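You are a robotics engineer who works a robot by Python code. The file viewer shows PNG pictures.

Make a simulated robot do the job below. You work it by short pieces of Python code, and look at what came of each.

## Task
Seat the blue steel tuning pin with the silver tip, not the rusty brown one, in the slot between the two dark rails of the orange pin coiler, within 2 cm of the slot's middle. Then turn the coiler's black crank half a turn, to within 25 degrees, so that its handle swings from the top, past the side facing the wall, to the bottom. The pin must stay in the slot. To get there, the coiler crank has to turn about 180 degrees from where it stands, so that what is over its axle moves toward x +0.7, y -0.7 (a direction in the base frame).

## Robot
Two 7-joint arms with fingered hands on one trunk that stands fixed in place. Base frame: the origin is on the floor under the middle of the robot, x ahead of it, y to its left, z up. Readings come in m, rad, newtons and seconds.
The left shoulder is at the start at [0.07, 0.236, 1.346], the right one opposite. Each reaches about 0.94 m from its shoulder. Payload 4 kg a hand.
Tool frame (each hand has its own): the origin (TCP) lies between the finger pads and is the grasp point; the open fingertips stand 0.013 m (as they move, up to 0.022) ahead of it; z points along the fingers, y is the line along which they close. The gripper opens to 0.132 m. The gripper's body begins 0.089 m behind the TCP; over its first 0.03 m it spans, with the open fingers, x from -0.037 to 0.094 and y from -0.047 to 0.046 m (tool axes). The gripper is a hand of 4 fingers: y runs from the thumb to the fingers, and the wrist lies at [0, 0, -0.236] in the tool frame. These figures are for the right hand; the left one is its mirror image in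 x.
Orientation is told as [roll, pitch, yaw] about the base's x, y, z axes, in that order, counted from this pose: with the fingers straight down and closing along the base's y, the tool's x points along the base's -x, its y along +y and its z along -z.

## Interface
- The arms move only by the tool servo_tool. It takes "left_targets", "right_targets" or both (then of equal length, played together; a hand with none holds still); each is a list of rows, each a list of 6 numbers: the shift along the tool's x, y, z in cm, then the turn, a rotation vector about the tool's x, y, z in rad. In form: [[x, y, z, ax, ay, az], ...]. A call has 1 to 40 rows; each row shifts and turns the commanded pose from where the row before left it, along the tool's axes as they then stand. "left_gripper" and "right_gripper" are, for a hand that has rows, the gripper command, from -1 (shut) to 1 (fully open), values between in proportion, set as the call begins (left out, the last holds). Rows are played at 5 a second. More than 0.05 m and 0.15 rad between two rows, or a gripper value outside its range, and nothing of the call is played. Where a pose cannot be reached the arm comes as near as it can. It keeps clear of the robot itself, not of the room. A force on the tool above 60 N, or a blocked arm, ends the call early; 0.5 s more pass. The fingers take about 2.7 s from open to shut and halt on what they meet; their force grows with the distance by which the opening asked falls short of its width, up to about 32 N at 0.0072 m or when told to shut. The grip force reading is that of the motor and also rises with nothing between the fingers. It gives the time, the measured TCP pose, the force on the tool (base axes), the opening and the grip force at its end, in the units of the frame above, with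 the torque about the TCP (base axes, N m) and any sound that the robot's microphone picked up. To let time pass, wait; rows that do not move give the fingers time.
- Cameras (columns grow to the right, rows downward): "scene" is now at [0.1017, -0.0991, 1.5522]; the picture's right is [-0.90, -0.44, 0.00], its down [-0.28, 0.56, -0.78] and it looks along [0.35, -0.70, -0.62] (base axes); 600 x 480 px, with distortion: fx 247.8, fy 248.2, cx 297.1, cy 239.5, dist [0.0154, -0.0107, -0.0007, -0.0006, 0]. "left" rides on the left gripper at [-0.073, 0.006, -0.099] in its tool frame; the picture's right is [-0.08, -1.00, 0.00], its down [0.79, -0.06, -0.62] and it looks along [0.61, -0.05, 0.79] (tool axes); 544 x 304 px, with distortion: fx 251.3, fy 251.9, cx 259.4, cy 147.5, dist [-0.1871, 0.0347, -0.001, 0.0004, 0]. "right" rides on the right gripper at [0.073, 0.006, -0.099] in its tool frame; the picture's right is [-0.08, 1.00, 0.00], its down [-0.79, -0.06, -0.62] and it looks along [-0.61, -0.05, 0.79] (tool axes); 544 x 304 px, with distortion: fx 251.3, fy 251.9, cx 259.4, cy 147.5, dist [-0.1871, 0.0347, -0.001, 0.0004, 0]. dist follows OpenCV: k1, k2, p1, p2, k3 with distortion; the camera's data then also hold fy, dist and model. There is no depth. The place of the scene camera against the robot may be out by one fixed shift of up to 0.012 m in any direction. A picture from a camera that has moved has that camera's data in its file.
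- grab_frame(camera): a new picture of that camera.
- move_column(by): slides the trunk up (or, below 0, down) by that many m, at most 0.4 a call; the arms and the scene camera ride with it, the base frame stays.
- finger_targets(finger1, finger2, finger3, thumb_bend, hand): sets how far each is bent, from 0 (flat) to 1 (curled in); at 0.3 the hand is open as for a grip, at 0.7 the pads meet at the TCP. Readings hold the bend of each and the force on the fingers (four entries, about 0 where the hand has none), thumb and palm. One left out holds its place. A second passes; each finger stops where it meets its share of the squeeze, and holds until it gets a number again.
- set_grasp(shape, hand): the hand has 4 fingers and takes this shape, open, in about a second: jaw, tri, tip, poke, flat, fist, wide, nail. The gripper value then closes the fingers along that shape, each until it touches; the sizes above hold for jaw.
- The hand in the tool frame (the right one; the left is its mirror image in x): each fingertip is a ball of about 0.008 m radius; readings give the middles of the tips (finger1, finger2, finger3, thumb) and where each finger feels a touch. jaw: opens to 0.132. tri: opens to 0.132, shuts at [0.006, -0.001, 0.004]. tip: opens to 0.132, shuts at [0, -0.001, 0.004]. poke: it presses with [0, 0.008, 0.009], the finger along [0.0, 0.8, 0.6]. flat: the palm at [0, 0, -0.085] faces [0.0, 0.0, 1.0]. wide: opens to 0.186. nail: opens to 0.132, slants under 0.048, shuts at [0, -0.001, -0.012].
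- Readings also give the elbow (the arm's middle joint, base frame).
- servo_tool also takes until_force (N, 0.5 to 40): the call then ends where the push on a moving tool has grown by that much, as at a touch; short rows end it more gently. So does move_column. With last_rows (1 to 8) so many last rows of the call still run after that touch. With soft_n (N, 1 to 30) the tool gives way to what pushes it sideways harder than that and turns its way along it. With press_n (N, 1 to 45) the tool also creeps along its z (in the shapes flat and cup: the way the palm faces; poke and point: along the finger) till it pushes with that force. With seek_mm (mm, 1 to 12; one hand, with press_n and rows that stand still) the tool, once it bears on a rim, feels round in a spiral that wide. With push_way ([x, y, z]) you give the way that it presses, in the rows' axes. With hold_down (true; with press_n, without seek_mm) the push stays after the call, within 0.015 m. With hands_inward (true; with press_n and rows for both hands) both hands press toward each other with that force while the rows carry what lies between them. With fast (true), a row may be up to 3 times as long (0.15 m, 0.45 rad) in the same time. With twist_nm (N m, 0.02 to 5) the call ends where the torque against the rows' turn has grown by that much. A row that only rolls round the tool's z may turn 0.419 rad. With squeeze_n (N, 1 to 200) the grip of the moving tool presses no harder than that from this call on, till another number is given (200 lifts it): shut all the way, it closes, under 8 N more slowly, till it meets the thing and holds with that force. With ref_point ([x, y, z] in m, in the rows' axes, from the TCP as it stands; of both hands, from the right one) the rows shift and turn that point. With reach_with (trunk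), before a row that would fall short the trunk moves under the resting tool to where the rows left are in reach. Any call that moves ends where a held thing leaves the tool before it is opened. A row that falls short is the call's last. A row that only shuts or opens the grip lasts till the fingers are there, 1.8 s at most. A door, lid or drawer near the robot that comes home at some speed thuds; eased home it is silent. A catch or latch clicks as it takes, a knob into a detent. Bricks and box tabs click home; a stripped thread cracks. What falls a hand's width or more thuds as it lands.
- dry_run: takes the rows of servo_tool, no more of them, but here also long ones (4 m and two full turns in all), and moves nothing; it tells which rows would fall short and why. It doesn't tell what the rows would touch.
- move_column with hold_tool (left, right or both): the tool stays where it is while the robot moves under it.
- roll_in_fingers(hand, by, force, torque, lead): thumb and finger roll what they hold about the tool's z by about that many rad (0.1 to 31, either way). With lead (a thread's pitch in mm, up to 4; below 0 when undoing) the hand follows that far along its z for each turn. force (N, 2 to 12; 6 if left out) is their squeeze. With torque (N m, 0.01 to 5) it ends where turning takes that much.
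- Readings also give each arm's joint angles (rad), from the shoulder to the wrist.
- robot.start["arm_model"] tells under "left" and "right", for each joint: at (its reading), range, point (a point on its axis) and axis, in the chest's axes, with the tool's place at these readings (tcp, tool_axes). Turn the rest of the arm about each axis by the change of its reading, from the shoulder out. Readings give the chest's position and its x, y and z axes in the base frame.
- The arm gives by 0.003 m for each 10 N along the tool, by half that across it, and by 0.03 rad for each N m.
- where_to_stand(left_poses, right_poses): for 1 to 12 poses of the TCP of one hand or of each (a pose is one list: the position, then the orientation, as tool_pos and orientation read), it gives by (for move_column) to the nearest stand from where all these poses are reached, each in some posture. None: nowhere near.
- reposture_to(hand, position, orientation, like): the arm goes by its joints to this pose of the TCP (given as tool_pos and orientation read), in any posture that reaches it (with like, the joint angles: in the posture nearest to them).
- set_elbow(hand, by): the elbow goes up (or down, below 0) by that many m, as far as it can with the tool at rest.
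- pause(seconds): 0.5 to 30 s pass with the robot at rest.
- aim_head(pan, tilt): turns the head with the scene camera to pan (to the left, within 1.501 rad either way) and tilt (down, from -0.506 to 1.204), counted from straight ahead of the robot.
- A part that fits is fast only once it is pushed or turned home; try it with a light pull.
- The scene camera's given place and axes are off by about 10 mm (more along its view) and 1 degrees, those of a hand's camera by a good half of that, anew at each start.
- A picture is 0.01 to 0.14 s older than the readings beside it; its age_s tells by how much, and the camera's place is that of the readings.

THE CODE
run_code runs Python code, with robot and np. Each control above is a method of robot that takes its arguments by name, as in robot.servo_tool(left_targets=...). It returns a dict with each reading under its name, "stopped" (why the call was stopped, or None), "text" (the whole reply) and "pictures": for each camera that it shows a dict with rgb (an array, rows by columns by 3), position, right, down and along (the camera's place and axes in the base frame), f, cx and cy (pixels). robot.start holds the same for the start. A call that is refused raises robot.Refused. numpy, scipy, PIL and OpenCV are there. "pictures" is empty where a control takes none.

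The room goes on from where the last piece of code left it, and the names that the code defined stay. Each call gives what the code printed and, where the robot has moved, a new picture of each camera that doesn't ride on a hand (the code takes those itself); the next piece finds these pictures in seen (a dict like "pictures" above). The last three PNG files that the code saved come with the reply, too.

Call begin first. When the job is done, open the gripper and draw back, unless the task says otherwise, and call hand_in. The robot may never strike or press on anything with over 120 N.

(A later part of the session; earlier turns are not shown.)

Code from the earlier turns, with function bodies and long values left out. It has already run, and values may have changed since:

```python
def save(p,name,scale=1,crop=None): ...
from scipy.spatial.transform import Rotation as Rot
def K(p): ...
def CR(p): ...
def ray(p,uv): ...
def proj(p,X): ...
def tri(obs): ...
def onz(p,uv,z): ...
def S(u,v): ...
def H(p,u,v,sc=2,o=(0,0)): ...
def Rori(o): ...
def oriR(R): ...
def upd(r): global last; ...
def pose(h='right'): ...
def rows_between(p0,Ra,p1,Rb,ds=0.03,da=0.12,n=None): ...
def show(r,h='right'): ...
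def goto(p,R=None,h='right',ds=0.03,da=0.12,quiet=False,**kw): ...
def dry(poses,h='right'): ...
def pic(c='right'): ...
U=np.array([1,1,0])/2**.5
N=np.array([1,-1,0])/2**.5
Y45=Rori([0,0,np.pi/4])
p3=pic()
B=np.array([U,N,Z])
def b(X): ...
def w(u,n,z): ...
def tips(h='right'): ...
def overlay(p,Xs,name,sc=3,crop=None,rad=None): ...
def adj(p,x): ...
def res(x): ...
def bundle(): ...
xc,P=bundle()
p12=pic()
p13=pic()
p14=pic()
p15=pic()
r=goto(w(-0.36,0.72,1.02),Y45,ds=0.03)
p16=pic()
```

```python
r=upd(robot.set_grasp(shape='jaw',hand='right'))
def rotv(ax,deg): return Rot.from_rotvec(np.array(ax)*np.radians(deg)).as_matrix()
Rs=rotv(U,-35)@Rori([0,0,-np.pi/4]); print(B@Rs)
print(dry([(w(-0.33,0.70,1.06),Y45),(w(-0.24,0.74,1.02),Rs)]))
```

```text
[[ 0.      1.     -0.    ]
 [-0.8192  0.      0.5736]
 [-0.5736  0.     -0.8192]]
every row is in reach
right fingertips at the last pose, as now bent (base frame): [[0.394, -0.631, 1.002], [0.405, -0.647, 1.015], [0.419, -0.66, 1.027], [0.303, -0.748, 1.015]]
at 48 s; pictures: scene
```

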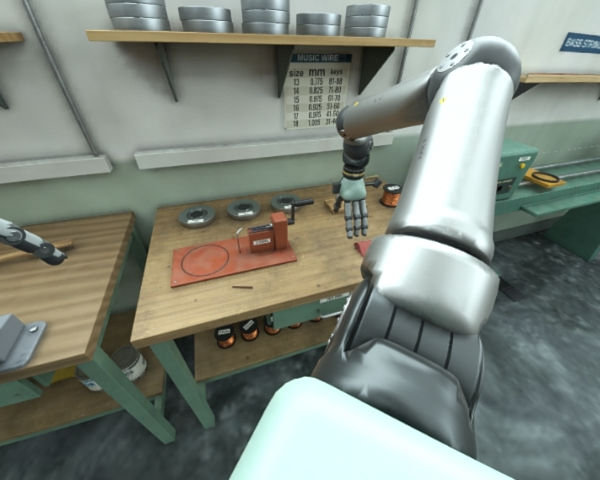

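```python
r=goto(w(-0.33,0.70,1.06),Y45)
r=goto(w(-0.235,0.74,1.01),Rs);print(r['right_joint angles'],r['right_elbow'])
p17=pic(); save(p17,'o.png',2)
r=goto(w(-0.21,0.74,0.95),Rs,until_force=5)
p18=pic(); save(p18,'o2.png',2)
```

```text
t 48.9 stop: None pos [0.2609, -0.729, 1.0589] ori [-0.001, -0.002, 0.784] F [-0.4, -0.5, 0.5] T [0.02, 0.01, -0.02] w 0.131 g 0.0
t 52.1 stop: None pos [0.3563, -0.6906, 1.0104] ori [-0.003, -0.612, -0.791] F [-1.1, 0.0, 0.8] T [-0.05, 0.03, 0.02] w 0.131 g 0.0
[0.892, 2.119, -1.134, 2.077, -0.862, -0.26, 0.848] [-0.0424, -0.5457, 1.3536]
t 55.1 stop: None pos [0.3735, -0.6732, 0.9509] ori [-0.003, -0.609, -0.778] F [0.3, 0.2, 0.1] T [-0.04, -0.01, -0.01] w 0.131 g 0.1
at 55 s; pictures: scene, o.png, o2.png
```

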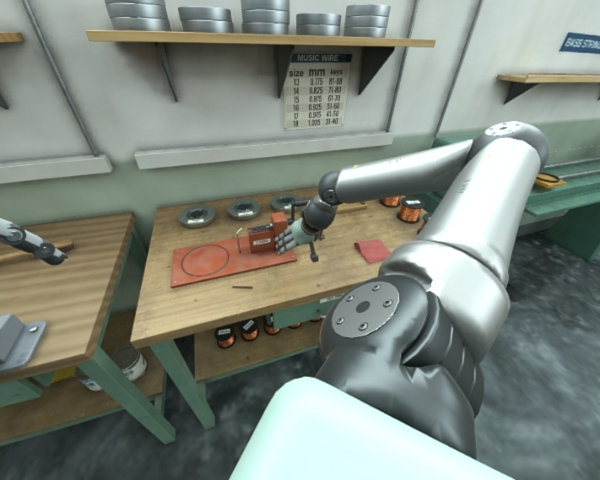

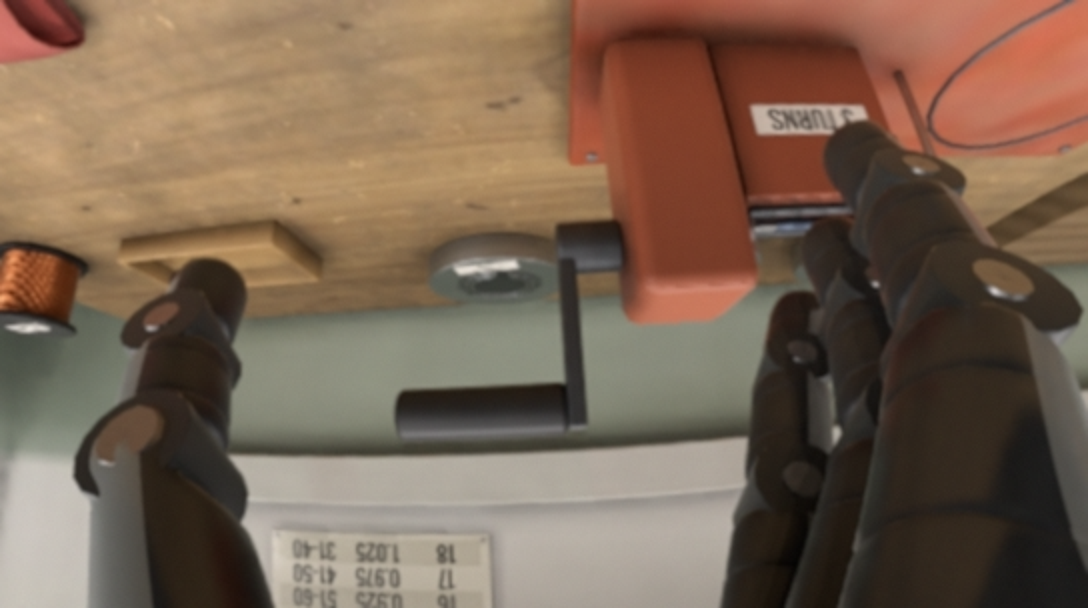

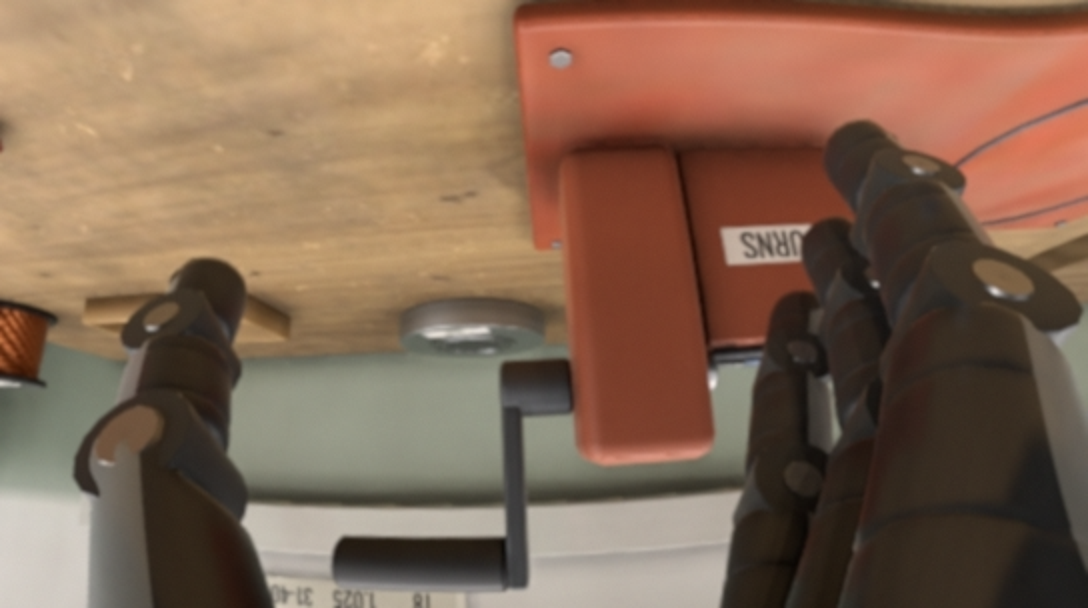

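```python
def onn(p,uv,n):
    o,d=ray(p,uv); return b(o+d*(n-o@N)/(d@N))
for p,L in ((p17,{'axle lo':(590,222),'axle hi':(590,272),'axle end':(557,248),'h lo':(480,388),'h hi':(480,436),'h end':(397,416),'h root':(566,408),'armtop':(576,428)}),(p18,{'axle lo':(540,360),'axle hi':(540,413),'axle end':(502,388),'h lo':(420,537),'h hi':(420,589),'h end':(334,562),'h root':(506,563),'armtop':(517,587)})):
    for k,uv in L.items(): print(k,onn(adj(p,xc),H(p,*uv)[1],0.8475),onn(p,H(p,*uv)[1],0.8475))
print(b(tri([H(adj(p3,xc),487,95),H(adj(p15,xc),260,147),H(adj(p17,xc),399,416),H(adj(p18,xc),336,562)])[0]))
```

```text
axle lo [-0.2066  0.8475  0.9483] [-0.2064  0.8475  0.9484]
axle hi [-0.2088  0.8475  0.973 ] [-0.2086  0.8475  0.974 ]
axle end [-0.2229  0.8475  0.9603] [-0.2233  0.8475  0.9609]
h lo [-0.2601  0.8475  1.0224] [-0.2618  0.8475  1.0253]
h hi [-0.2607  0.8475  1.0429] [-0.2624  0.8475  1.0465]
h end [-0.2973  0.8475  1.0332] [-0.3002  0.8475  1.0365]
h root [-0.2237  0.8475  1.0328] [-0.2241  0.8475  1.0361]
armtop [-0.22    0.8475  1.0414] [-0.2203  0.8475  1.045 ]
axle lo [-0.2071  0.8475  0.9505] [-0.2078  0.8475  0.953 ]
axle hi [-0.2082  0.8475  0.9731] [-0.209   0.8475  0.9764]
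axle end [-0.2239  0.8475  0.9617] [-0.2253  0.8475  0.9647]
h lo [-0.2605  0.8475  1.0231] [-0.2632  0.8475  1.0282]
h hi [-0.2611  0.8475  1.0447] [-0.2638  0.8475  1.0507]
h end [-0.2989  0.8475  1.0348] [-0.3029  0.8475  1.0402]
h root [-0.2249  0.8475  1.0339] [-0.2264  0.8475  1.0396]
armtop [-0.2209  0.8475  1.0438] [-0.2222  0.8475  1.0499]
[-0.2969  0.8465  1.034 ]
at 55 s; pictures: none, as the robot has not moved
```

```python
NA,ZA,RC,UG=0.847,0.9605,0.0725,-0.269
def hc(th): return w(UG,NA+RC*np.sin(np.radians(th)),ZA+RC*np.cos(np.radians(th)))
def Rt(t): return rotv(U,-t)@Y45
def gp(th,t,back=0.0): 
    R=Rt(t); return hc(th)+R[:,2]*(0.004-back),R
r=goto(w(-0.26,0.70,1.06),Rs)
r=goto(w(-0.27,0.74,1.13),Rt(35));print(r['right_joint angles'],r['right_elbow'])
for t0,t1 in((35,35),(45,20),(25,25)):
    L=[gp(0,t0,0.08)]+[gp(th,t0+(t1-t0)*th/180) for th in range(0,181,15)]+[gp(180,t1,0.08)]
    print(t0,t1,dry(L))
    print(robot.where_to_stand(right_poses=[list(map(float,p))+list(map(float,oriR(R))) for p,R in L[::2]])['text'])
```

```text
t 56.7 stop: None pos [0.3119, -0.6772, 1.0601] ori [0.009, -0.613, -0.792] F [-0.1, 0.7, -0.7] T [0.0, -0.06, 0.01] w 0.131 g 0.0
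t 59.9 stop: None pos [0.331, -0.7145, 1.1295] ori [-0.608, 0.003, 0.791] F [-0.2, 0.0, -0.9] T [0.0, 0.0, 0.05] w 0.131 g 0.1
[0.675, 2.379, -0.883, 2.014, -0.82, 0.082, -0.716] [-0.0585, -0.492, 1.4428]
35 35 every row is in reach
right fingertips at the last pose, as now bent (base frame): [[0.322, -0.734, 0.902], [0.339, -0.718, 0.903], [0.357, -0.703, 0.901], [0.424, -0.804, 0.991]]
by: -0.1
45 20 every row is in reach
right fingertips at the last pose, as now bent (base frame): [[0.327, -0.739, 0.928], [0.344, -0.723, 0.929], [0.362, -0.708, 0.926], [0.442, -0.822, 0.982]]
by: -0.1
25 25 every row is in reach
right fingertips at the last pose, as now bent (base frame): [[0.325, -0.737, 0.92], [0.342, -0.721, 0.92], [0.36, -0.706, 0.918], [0.437, -0.816, 0.985]]
by: -0.1
at 60 s; pictures: scene
```

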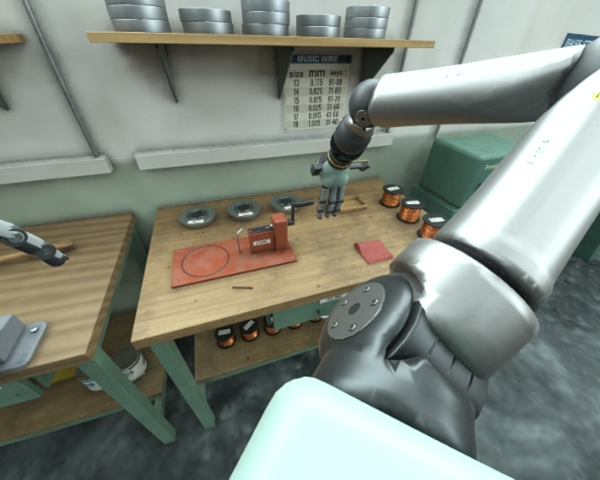

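```python
T0,T1=45,20
def tl(th): return T0+(T1-T0)*th/180
r=goto(*gp(0,T0,0.07),right_gripper=-0.05)
r=upd(robot.servo_tool(right_targets=[[0]*6]*3))
r=goto(*gp(0,T0),ds=0.01,until_force=4); print(b(pose()[0]),b(gp(0,T0)[0]),r['right_fingertips'])
p19=pic(); overlay(adj(p19,xc),[hc(0),hc(0)-0.028*U,hc(0)+0.044*U,*tips()],'o.png',2)
save(pic('scene'),'s.png',6,(220,130,380,280))
```

```text
t 60.9 stop: None pos [0.3756, -0.7545, 1.0775] ori [-0.79, -0.003, 0.777] F [-0.6, -0.7, 0.1] T [-0.01, -0.04, 0.0] w 0.0968 g 0.0
t 65.5 stop: None pos [0.411, -0.7934, 1.0307] ori [-0.786, -0.004, 0.786] F [0.5, 0.7, -0.2] T [0.03, 0.01, -0.01] w 0.0635 g 0.0
[-0.2704  0.8516  1.0307] [-0.269   0.8498  1.0302] [[0.0227, 0.04, 0.0052], [0.0, 0.0398, 0.0047], [-0.0225, 0.0398, 0.0048], [0.0006, -0.0407, 0.0046]]
at 65 s; pictures: scene, o.png, s.png
```

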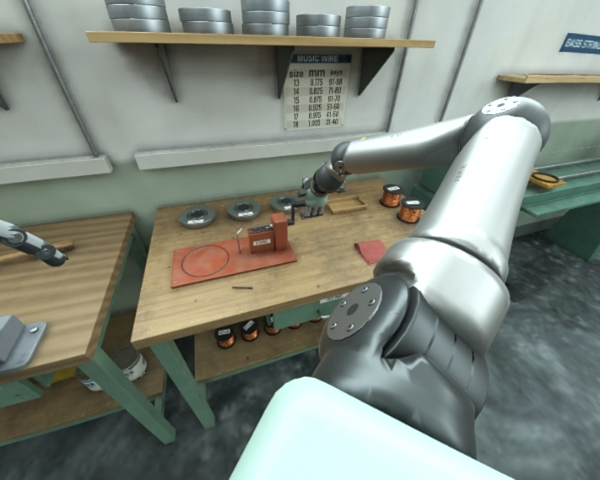

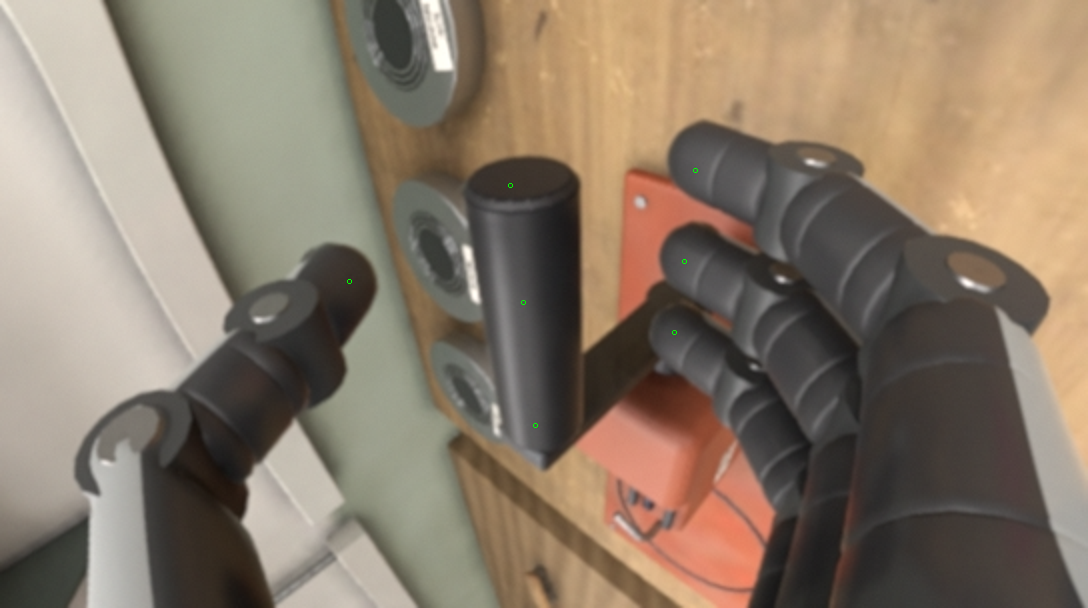

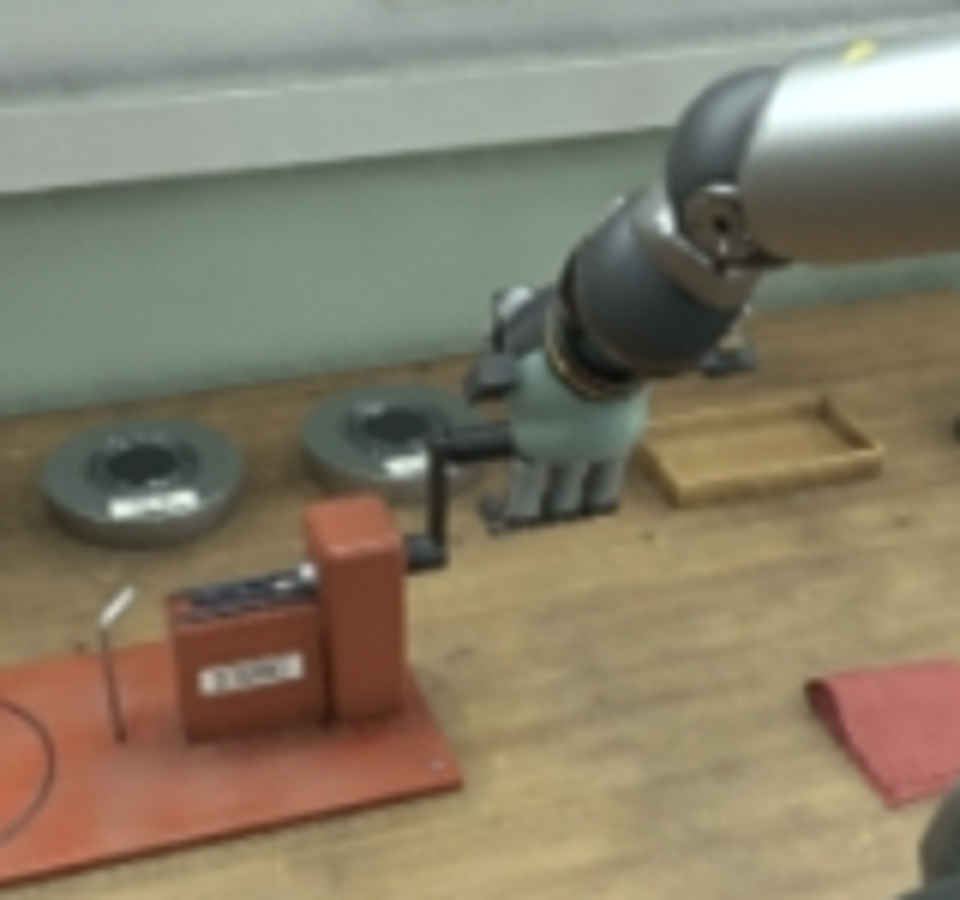

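```python
r=goto(hc(0)+Rt(T0)[:,2]*0.003+Rt(T0)[:,1]*0.0015-0.001*U,Rt(T0),ds=0.005); print(b(pose()[0]))
r=upd(robot.servo_tool(right_targets=[[0]*6]*10,right_gripper=-1,squeeze_n=8)); show(r); print(b(pose()[0]),r['right_finger forces'],r['right_fingertips'])
print(r['text'])
p20=pic(); overlay(adj(p20,xc),[hc(0),hc(0)-0.028*U,hc(0)+0.044*U,*tips()],'o.png',2)
```

```text
t 66.1 stop: None pos [0.4081, -0.7899, 1.029] ori [-0.782, 0.005, 0.784] F [-0.3, -0.4, 0.6] T [-0.02, 0.02, -0.01] w 0.0635 g 0.1
[-0.27    0.8471  1.029 ]
t 69.8 stop: None pos [0.4083, -0.7903, 1.0286] ori [-0.782, 0.005, 0.784] F [0.9, -0.2, 0.2] T [-0.01, -0.01, 0.0] w 0.0148 g 8.1
[-0.2701  0.8475  1.0286] [2.3, 2.4, 3.1, 0.1, 7.7, 0.0] [[0.0231, 0.0162, 0.0054], [0.0002, 0.0158, 0.0046], [-0.0228, 0.0164, 0.0057], [0.0003, -0.0168, 0.0044]]
t: 69.8
left_tool_pos: [0.4777, -0.0914, 1.2497]
left_orientation: [0.001, 0.002, 0.0]
left_wrist_force: [0.9, -0.1, 0.3]
left_mean force: [0.08, -0.08, -0.08]
left_wrist_torque: [0.0, 0.04, 0.02]
left_width: 0.132
left_grasp_force: 0.1
left_shape: jaw
left_bend: [0.3, 0.3, 0.3, 0.3]
left_finger forces: [0.0, 0.1, 0.0, 0.0, 0.0, 0.1]
left_fingertips: [[-0.023, 0.0734, 0.0056], [-0.0004, 0.0743, 0.005], [0.023, 0.0738, 0.005], [0.0003, -0.0759, 0.0026]]
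left_joint angles: [2.625, -0.192, -2.131, 1.299, -1.117, 1.194, -1.674]
left_elbow: [0.2503, 0.1412, 1.5303]
right_tool_pos: [0.4083, -0.7903, 1.0286]
right_orientation: [-0.782, 0.005, 0.784]
right_wrist_force: [0.9, -0.2, 0.2]
right_mean force: [0.02, -0.06, -0.03]
right_wrist_torque: [-0.01, -0.01, 0.0]
right_width: 0.0148
right_grasp_force: 8.1
right_shape: jaw
right_bend: [0.65, 0.65, 0.65, 0.66]
right_finger forces: [2.3, 2.4, 3.1, 0.1, 7.7, 0.0]
right_fingertips: [[0.0231, 0.0162, 0.0054], [0.0002, 0.0158, 0.0046], [-0.0228, 0.0164, 0.0057], [0.0003, -0.0168, 0.0044]]
right_touch: [[0.0225, 0.0103, 0.0031], [0.0005, 0.0101, 0.0032], [-0.0233, 0.01, 0.0045], [-0.0004, -0.0098, 0.0033]]
right_joint angles: [0.632, 2.053, -1.061, 1.778, -0.539, -0.225, -0.86]
right_elbow: [0.0042, -0.5573, 1.3657]
right joints allow a turn about the tool's z of: [4.189, -2.793]
trunk travel left (down, up): [-0.725, 0.215]
chest position: [0.0025, -0.0044, 1.2477]
chest axes: [[1.0, 0.0, -0.0023], [0.0, 1.0, 0.003], [0.0023, -0.003, 1.0]]
head pan, tilt: [-1.11, 0.667]
at 70 s; pictures: scene, o.png
```

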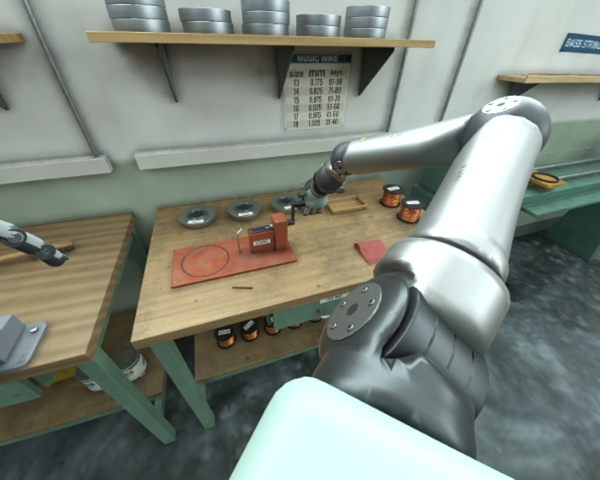

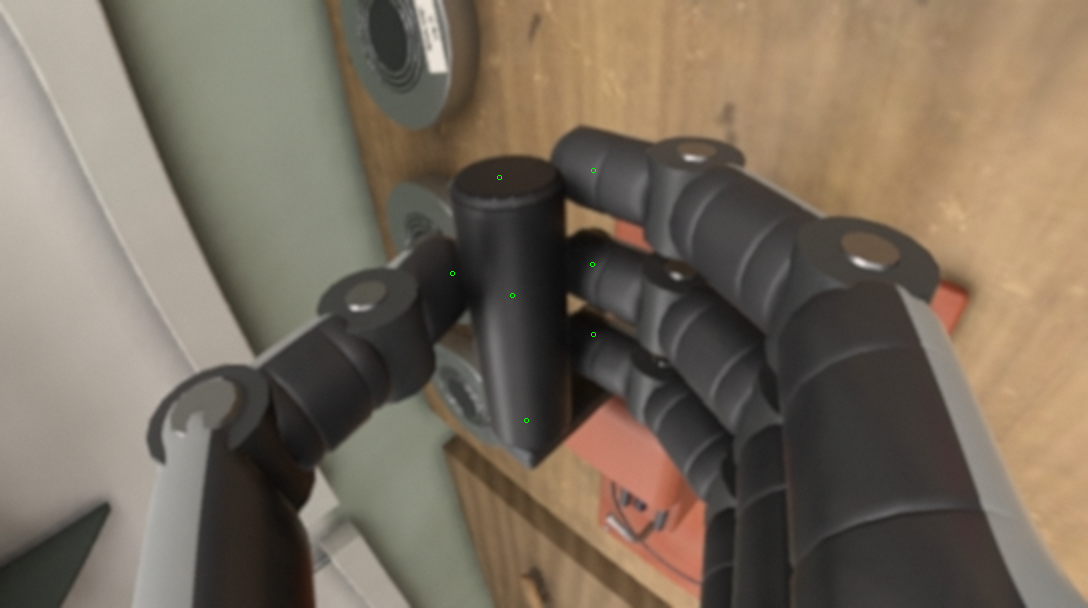

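```python
p0,Ra=pose(); off=Rt(T0).T@(p0-hc(0)); print(off)
def cp(th): R=Rt(tl(th)); return hc(th)+R@off,R
def arc(a,bb,step=3,**kw):
    ths=np.linspace(a,bb,int(round(abs(bb-a)/step))+1);rows=[]
    for t0,t1 in zip(ths[:-1],ths[1:]): rows+=rows_between(*cp(t0),*cp(t1),n=1)
    rows+=[[0]*6]*2
    r=upd(robot.servo_tool(right_targets=rows,**kw)); show(r)
    F=b(np.array(r.get('right_mean force',r['right_wrist_force'])));t=np.radians(bb)
    print('th',bb,'pos',b(pose()[0]),'want',b(cp(bb)[0]),'F tang %.1f rad %.1f ax %.1f'%(F[1]*np.cos(t)-F[2]*np.sin(t),F[1]*np.sin(t)+F[2]*np.cos(t),F[0]),r['right_finger forces'],r.get('right_touch'))
    print([l for l in r['text'].split('\n') if 'sound' in l or 'hear' in l])
    return r
r=arc(0,15,until_force=15)
if not r['stopped']: r=arc(15,30,until_force=15)
p21=pic(); overlay(adj(p21,xc),[hc(30),hc(30)-0.028*U,hc(30)+0.044*U],'o.png',2)
```

```text
[0.0011 0.0027 0.0035]
t 71.5 stop: None pos [0.4237, -0.8023, 1.0248] ori [-0.746, 0.006, 0.788] F [-1.4, 1.5, -1.0] T [-0.05, 0.0, -0.02] w 0.0114 g 7.9
th 15 pos [-0.2677  0.8669  1.0248] want [-0.2701  0.8661  1.0261] F tang -1.6 rad -0.9 ax 0.3 [2.3, 2.3, 2.7, 0.0, 0.9, 0.0] [[0.0232, 0.0123, -0.002], [-0.0001, 0.0123, -0.0022], [-0.0229, 0.0111, -0.0021], [0.0, -0.0031, -0.0063]]
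[]
t 72.6 stop: stopped in row 3 (right hand): the held thing left the tool; the commanded pose is now the measured one pos [0.426, -0.8081, 1.0245] ori [-0.738, 0.004, 0.788] F [0.8, -0.4, -5.2] T [-0.1, -0.06, -0.01] w 0.0083 g 7.9
th 30 pos [-0.2702  0.8726  1.0245] want [-0.2701  0.8835  1.0189] F tang 3.3 rad -4.1 ax 0.3 [1.6, 1.4, 2.3, 0.1, 0.0, 0.0] [[0.0242, 0.0149, -0.0074], [-0.0002, 0.0149, -0.0073], [-0.023, 0.015, -0.0079], None]
[]
at 73 s; pictures: scene, o.png
```

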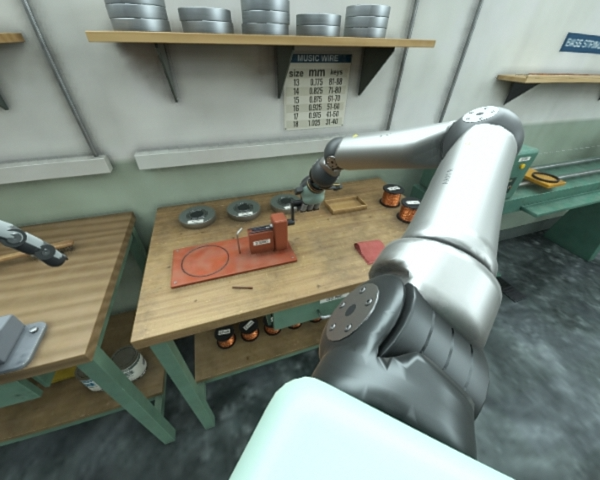

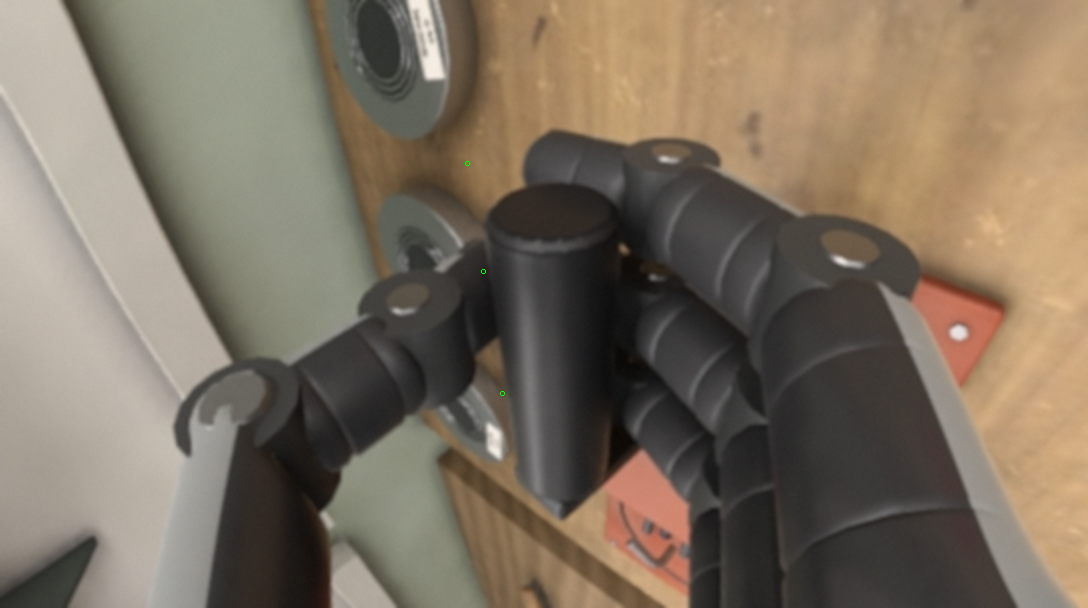

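```python
def onu(p,uv,u):
    o,d=ray(p,uv); return b(o+d*(u-o@U)/(d@U))
def ang(X): return np.degrees(np.arctan2(X[1]-NA,X[2]-ZA)),np.hypot(X[1]-NA,X[2]-ZA)
for p,uv in((p19,(523,181)),(p20,(507,178)),(p21,(553,213))):
    X=onu(adj(p,xc),H(p,*uv)[1],-0.2975);print(X,ang(X))
p,R=pose(); print(R.T@(w(*X)-p))
r=upd(robot.pause(seconds=1)); show(r); print(r['right_finger forces'],r.get('right_touch'),r['right_fingertips'],r['right_bend'])
save(pic('scene'),'s.png',6,(220,130,380,280))
```

```text
[-0.2975  0.8459  1.0308] (np.float64(-0.9315067789144422), np.float64(0.07035051223028675))
[-0.2975  0.8448  1.0329] (np.float64(-1.7468110053350439), np.float64(0.07248060943546784))
[-0.2975  0.8537  1.0307] (np.float64(5.457602981889648), np.float64(0.07051860905448282))
[ 0.0273  0.01   -0.0173]
t 74.2 stop: None pos [0.4258, -0.8072, 1.0227] ori [-0.738, 0.004, 0.788] F [-1.6, 0.5, 0.0] T [-0.11, -0.08, 0.03] w 0.004 g 8.7
[2.1, 2.1, 2.6, 0.1, 0.0, 0.1] [[0.023, 0.0145, -0.0071], [0.0001, 0.0102, -0.0043], [-0.0224, 0.0135, -0.0072], None] [[0.0233, 0.01, 0.0052], [0.0008, 0.0096, 0.0044], [-0.0231, 0.0091, 0.0047], [0.0003, -0.0053, 0.0021]] [0.69, 0.69, 0.69, 0.71]
at 74 s; pictures: scene, s.png
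```

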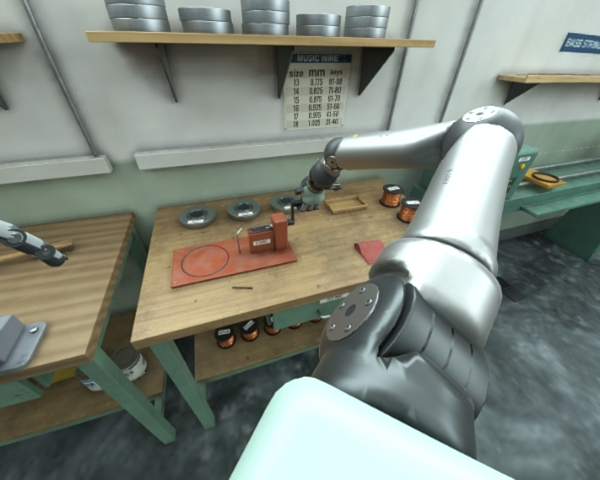

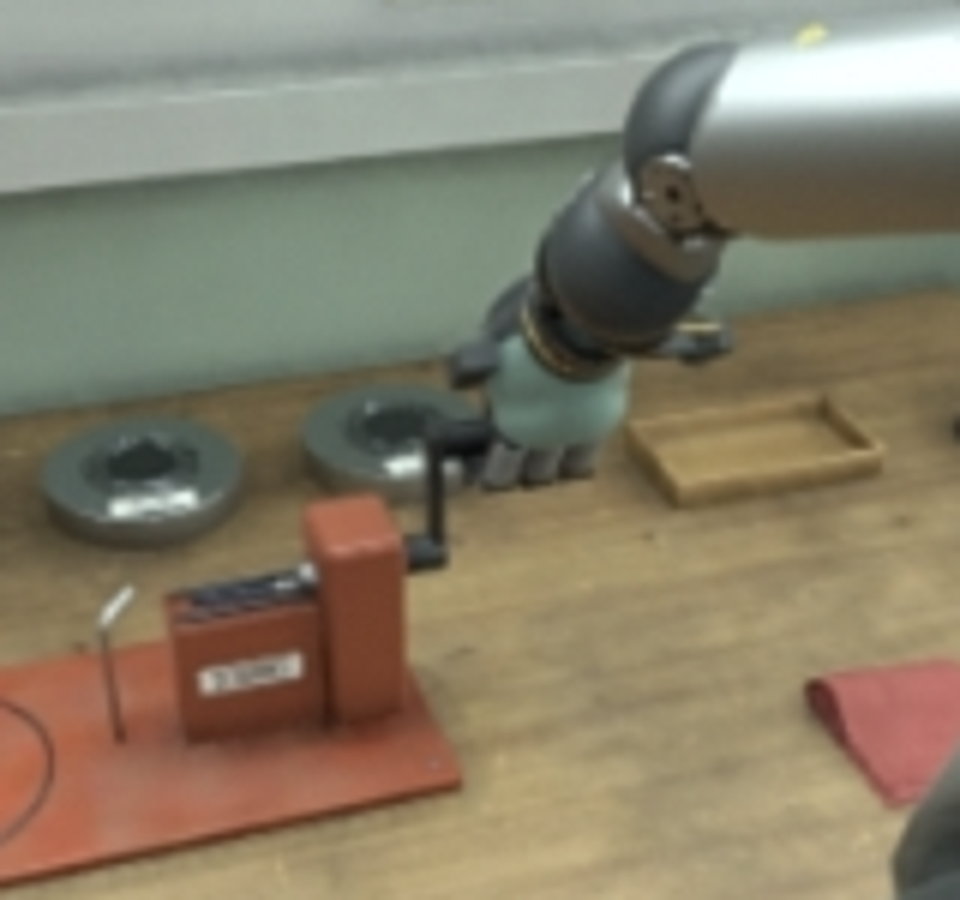

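```python
RC=0.0715
def gp2(th,t,hz=0.0045,back=0):
    R=Rt(t); return hc(th)-R[:,2]*(hz+back),R
UG=-0.270
for a0,a1,t0 in((6,51,55),(51,111,75),(111,180,78)):
    print(dry([gp2(th,t0-(th-a0)) for th in np.linspace(a0,a1,7)]).split('\n')[0])
r=upd(robot.servo_tool(right_targets=[[0]*6]*6,right_gripper=-0.1)); show(r)
r=goto(*gp2(6,55),ds=0.008,da=0.05,until_force=6);print(b(pose()[0]),b(gp2(6,55)[0]))
p22=pic(); overlay(adj(p22,xc),[hc(6),hc(6)-0.0275*U,hc(6)+0.045*U,*tips()],'o.png',2)
```

```text
every row is in reach
every row is in reach
every row is in reach
t 77.2 stop: None pos [0.4262, -0.8065, 1.0241] ori [-0.737, 0.002, 0.788] F [0.5, 0.1, 0.7] T [0.0, 0.01, 0.0] w 0.0588 g 0.0
t 78.7 stop: None pos [0.4118, -0.7916, 1.0357] ori [-0.958, 0.002, 0.785] F [0.6, -0.5, 0.9] T [-0.02, 0.0, 0.0] w 0.0591 g 0.1
[-0.2686  0.8509  1.0357] [-0.27    0.8508  1.0342]
at 79 s; pictures: scene, o.png
```

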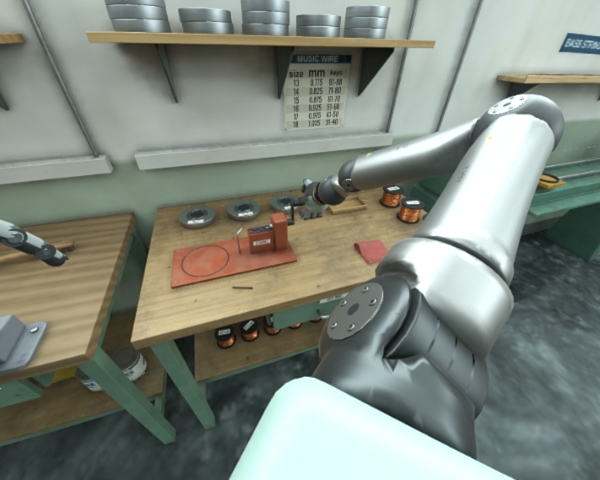

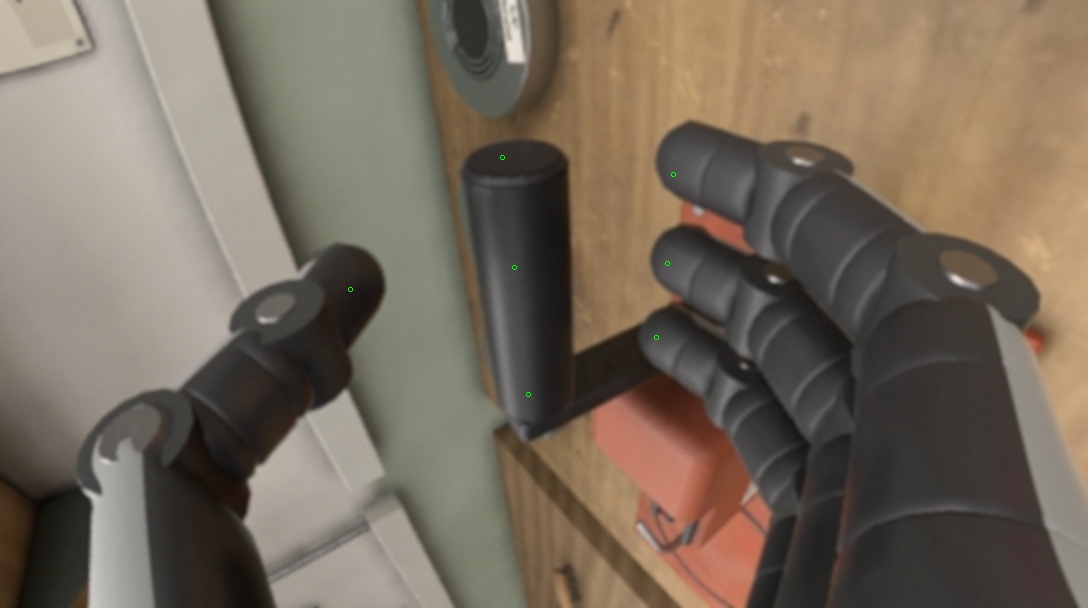

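```python
r=upd(robot.servo_tool(right_targets=[[0.1,0.25,0,0,0,0]])); 
r=upd(robot.servo_tool(right_targets=[[0]*6]*8,right_gripper=-1,squeeze_n=20)); show(r); print(b(pose()[0]),r['right_finger forces'],r['right_fingertips'],r.get('right_touch'),r.get('right_mean force'))
def setgrip(th):
    global G
    p,R=pose(); G=(th,p.copy(),R.copy())
def cp(th):
    t0,p,R=G; Q=rotv(U,th-t0); c=w(0,NA,ZA); return c+Q@(p-c),Q@R
setgrip(6)
p23=pic(); save(p23,'o.png',2)
r=arc(6,18,step=2,until_force=20)
p24=pic(); save(p24,'o2.png',2)
```

```text
t 82.7 stop: None pos [0.4084, -0.7919, 1.0339] ori [-0.958, 0.002, 0.784] F [0.0, 0.3, 0.1] T [0.06, -0.02, 0.02] w 0.0169 g 20.0
[-0.2712  0.8487  1.0339] [6.7, 6.4, 6.9, 0.1, 18.8, 0.0] [[0.0225, 0.0151, 0.005], [0.0008, 0.0145, 0.0051], [-0.0232, 0.0141, 0.0044], [0.0001, -0.018, 0.0036]] [[0.0232, 0.0095, 0.006], [0.0005, 0.0089, 0.0061], [-0.0231, 0.0089, 0.0068], [0.0, -0.0119, 0.0038]] [-0.18, 0.18, -0.04]
t 85.1 stop: None pos [0.4198, -0.8031, 1.0312] ori [-0.75, -0.003, 0.785] F [-1.6, 0.6, 0.5] T [0.06, 0.08, 0.03] w 0.0167 g 19.8
th 18 pos [-0.271   0.8647  1.0312] want [-0.2712  0.864   1.0319] F tang -0.9 rad 0.1 ax 0.6 [6.4, 6.5, 7.1, 0.1, 18.7, 0.1] [[0.0228, 0.0092, 0.0066], [-0.001, 0.0095, 0.0063], [-0.0238, 0.0088, 0.0055], [0.0003, -0.0123, 0.0049]]
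[]
at 85 s; pictures: scene, o.png, o2.png
```

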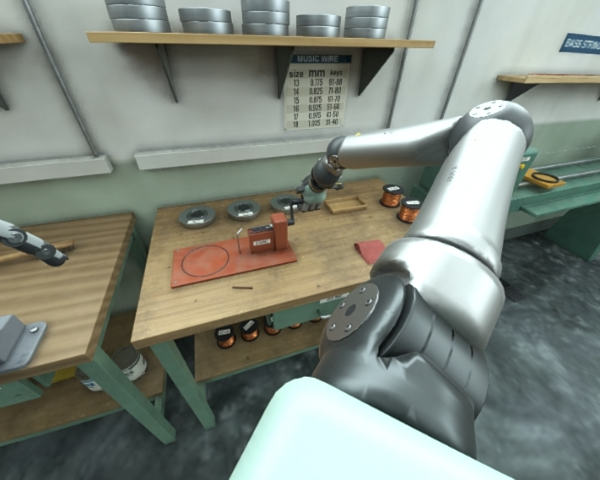

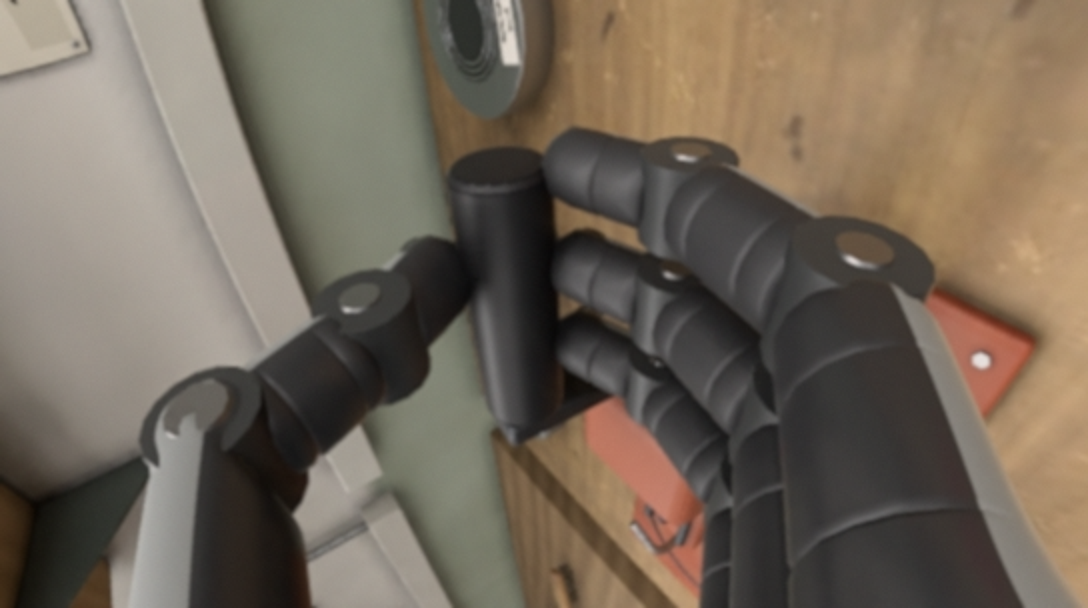

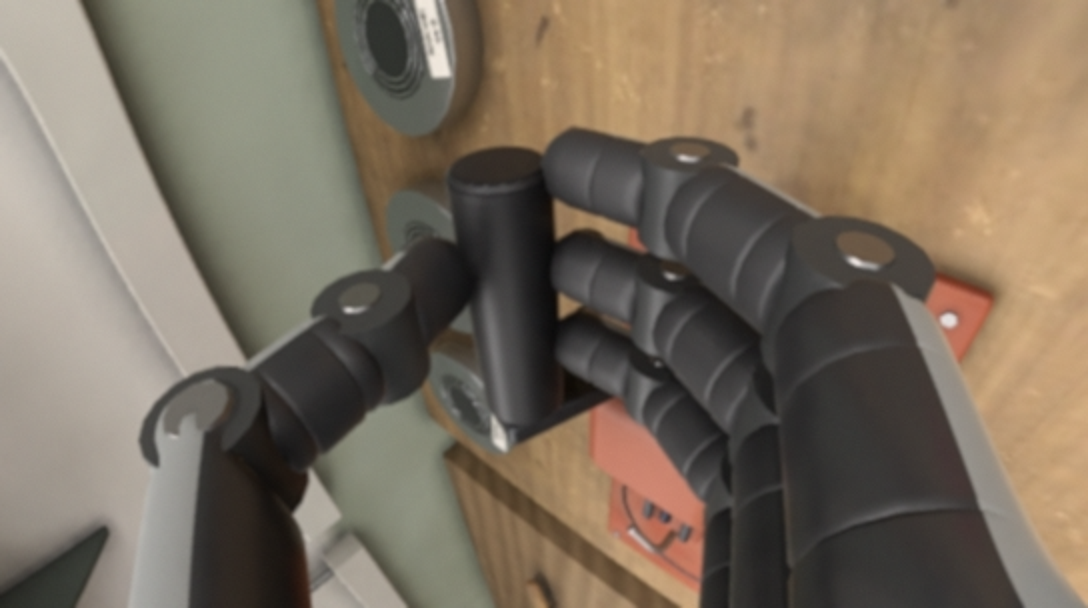

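```python
r=arc(18,34,step=2,until_force=20)
if not r['stopped']: r=arc(34,51,step=2,until_force=20)
print(r['right_joint angles'])
p25=pic(); save(p25,'o.png',2)
save(pic('scene'),'s.png',6,(220,130,380,280))
```

```text
t 87.5 stop: None pos [0.4354, -0.8195, 1.0225] ori [-0.471, 0.0, 0.788] F [-1.3, 1.3, 0.4] T [-0.01, 0.03, 0.04] w 0.0167 g 19.9
th 34 pos [-0.2716  0.8873  1.0225] want [-0.2712  0.883   1.0245] F tang -1.3 rad -0.7 ax -0.5 [6.1, 6.0, 6.5, 0.0, 15.5, 0.0] [[0.0227, 0.0097, 0.0056], [-0.0002, 0.0089, 0.0056], [-0.0222, 0.0095, 0.0058], [-0.0003, -0.0123, 0.006]]
[]
t 90.1 stop: stopped in row 10 (right hand): the held thing left the tool; the commanded pose is now the measured one pos [0.4487, -0.8309, 1.0094] ori [-0.174, 0.006, 0.786] F [0.8, -0.5, -0.4] T [0.0, -0.01, -0.01] w 0.0019 g 0.0
th 51 pos [-0.2703  0.9048  1.0094] want [-0.2712  0.9001  1.0112] F tang -0.6 rad 0.2 ax -0.2 [0.1, 0.1, 0.1, 0.0, 0.4, 0.0] [None, None, None, [0.0006, -0.0058, 0.0106]]
[]
[-0.958, 2.103, 0.136, 0.613, -1.018, 0.819, -1.103]
at 90 s; pictures: scene, o.png, s.png
```

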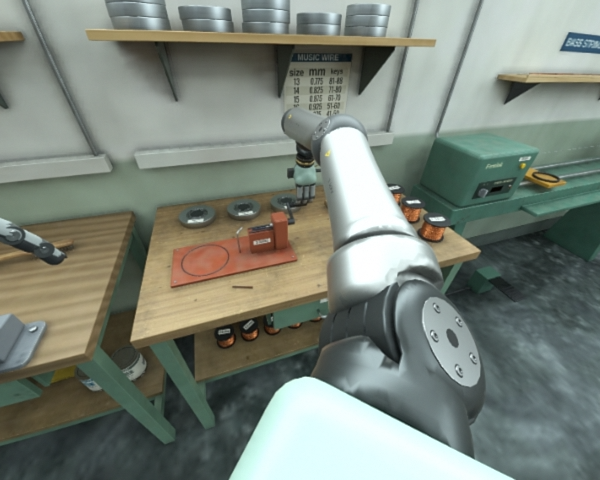

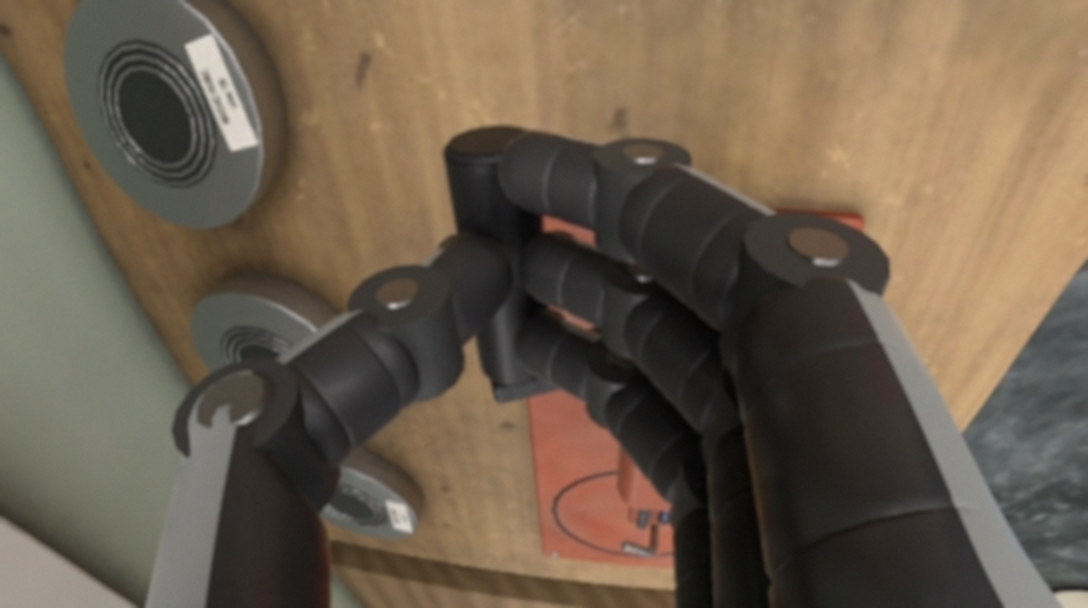

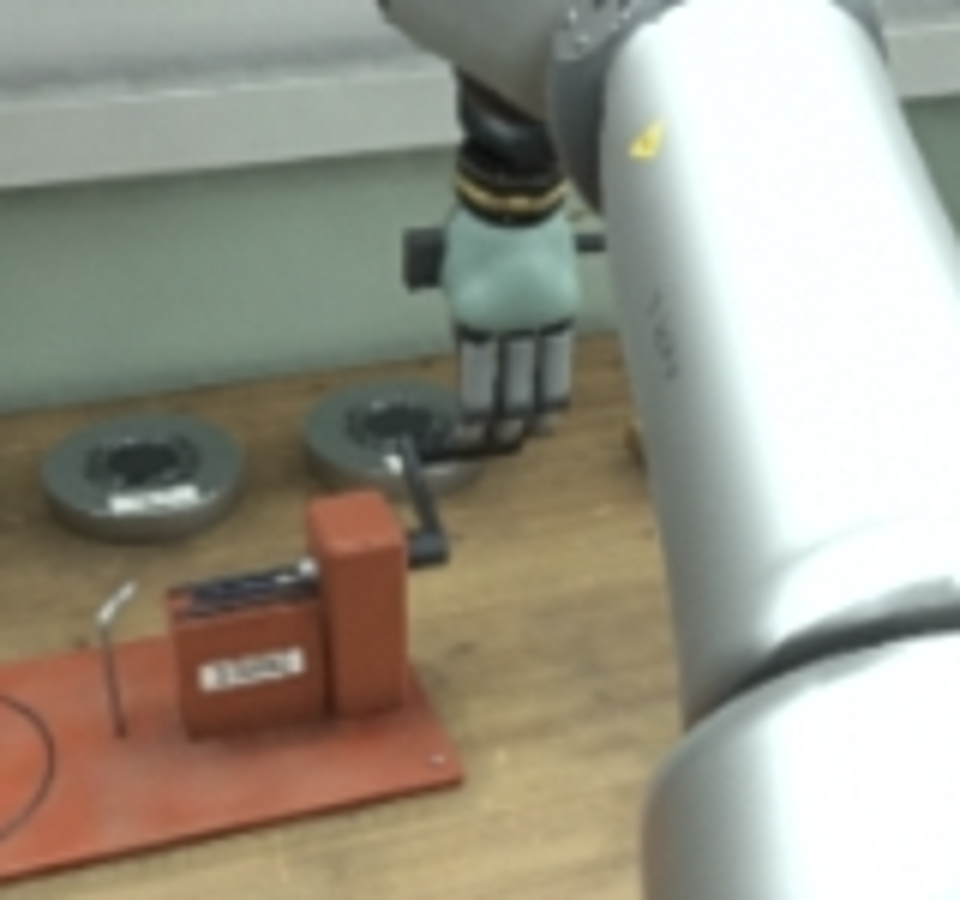

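```python
X=onu(adj(p25,xc),H(p25,487,143)[1],-0.2975);print(X,ang(X))
r=upd(robot.servo_tool(right_targets=[[0,0,-0.8,0,0,0]]*2)); show(r)
r=upd(robot.servo_tool(right_targets=[[0,0,-0.8,0,0,0]]*3+[[0]*6]*4,right_gripper=-0.1)); show(r)
p26=pic(); overlay(adj(p26,xc),[w(-0.2975,NA+RC*np.sin(t),ZA+RC*np.cos(t)) for t in np.radians(np.arange(0,181,10))],'o.png',2)
```

```text
[-0.2975  0.9124  0.9913] (np.float64(64.77625029008176), np.float64(0.07232838270471272))
t 91.8 stop: None pos [0.4441, -0.8288, 1.0258] ori [-0.172, 0.006, 0.786] F [0.1, 0.0, -0.3] T [-0.01, -0.01, 0.0] w 0.0001 g 16.0
t 93.4 stop: None pos [0.4417, -0.8252, 1.0516] ori [-0.174, 0.006, 0.786] F [0.7, 0.6, -0.1] T [0.0, -0.01, 0.02] w 0.0588 g 0.0
at 93 s; pictures: scene, o.png
```

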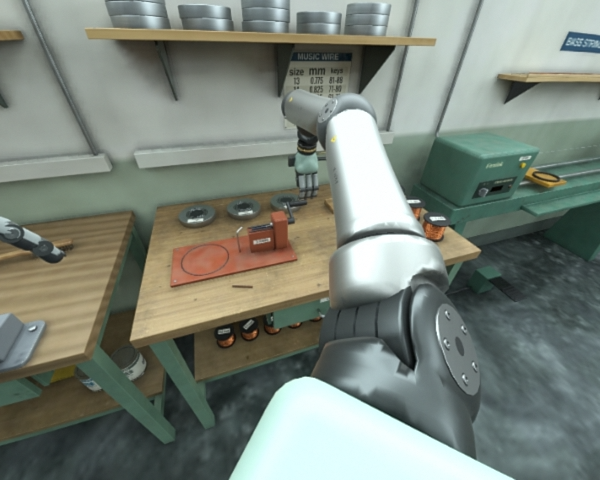

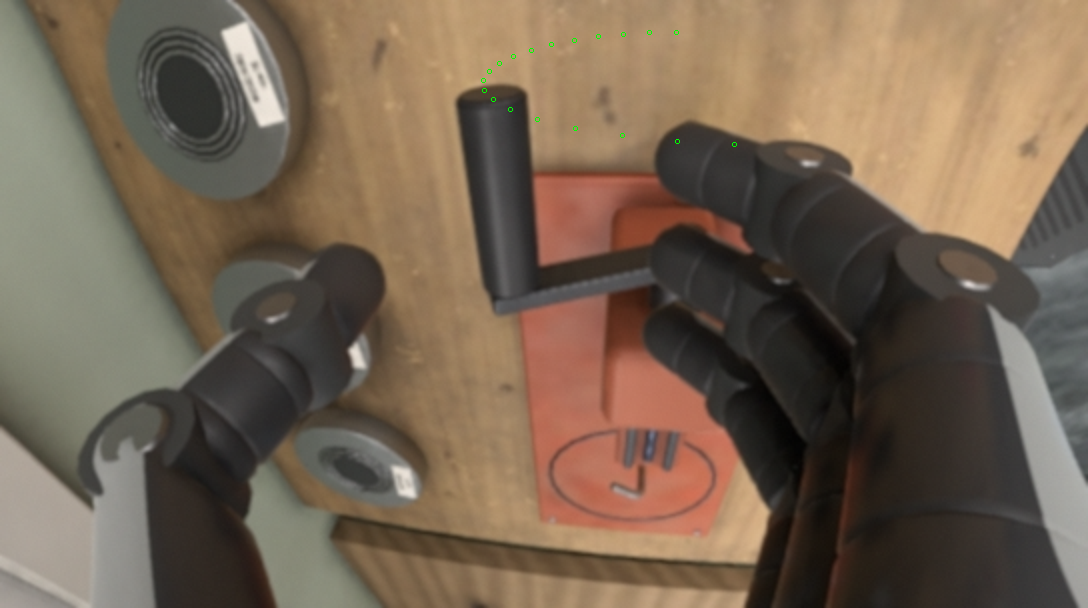

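```python
TH=64
print(dry([gp2(TH,45,0.002,0.04),gp2(TH,80,0.002,0.04)]+[gp2(th,80-(th-TH),0.002) for th in np.linspace(TH,130,7)]).split('\n')[0])
r=goto(*gp2(TH,45,0.002,0.04),da=0.08)
r=goto(*gp2(TH,80,0.002,0.04),da=0.08)
r=goto(*gp2(TH,80,0.002,0.0),ds=0.008,until_force=5);print(b(pose()[0]),b(gp2(TH,80,0.002)[0]),r['right_joint angles'],r['right_elbow'])
p27=pic(); overlay(adj(p27,xc),[hc(TH),hc(TH)-0.0275*U,hc(TH)+0.045*U,*tips()],'o.png',2)
```

```text
every row is in reach
t 96.3 stop: None pos [0.4318, -0.8132, 1.0188] ori [-0.783, -0.004, 0.783] F [-0.1, 0.0, -0.3] T [-0.04, 0.01, -0.02] w 0.059 g 0.1
t 98.3 stop: None pos [0.4256, -0.8073, 0.9988] ori [-1.397, 0.001, 0.789] F [-0.1, -0.4, -0.6] T [-0.04, 0.03, 0.03] w 0.059 g 0.0
t 100.3 stop: None pos [0.4517, -0.8323, 0.9916] ori [-1.399, 0.0, 0.782] F [-0.7, 0.6, 0.2] T [-0.01, 0.02, -0.01] w 0.059 g 0.1
[-0.2691  0.9079  0.9916] [-0.27    0.9093  0.9922] [0.538, 1.78, -1.484, 1.627, 0.614, -0.665, -1.26] [0.0501, -0.582, 1.284]
at 100 s; pictures: scene, o.png
```

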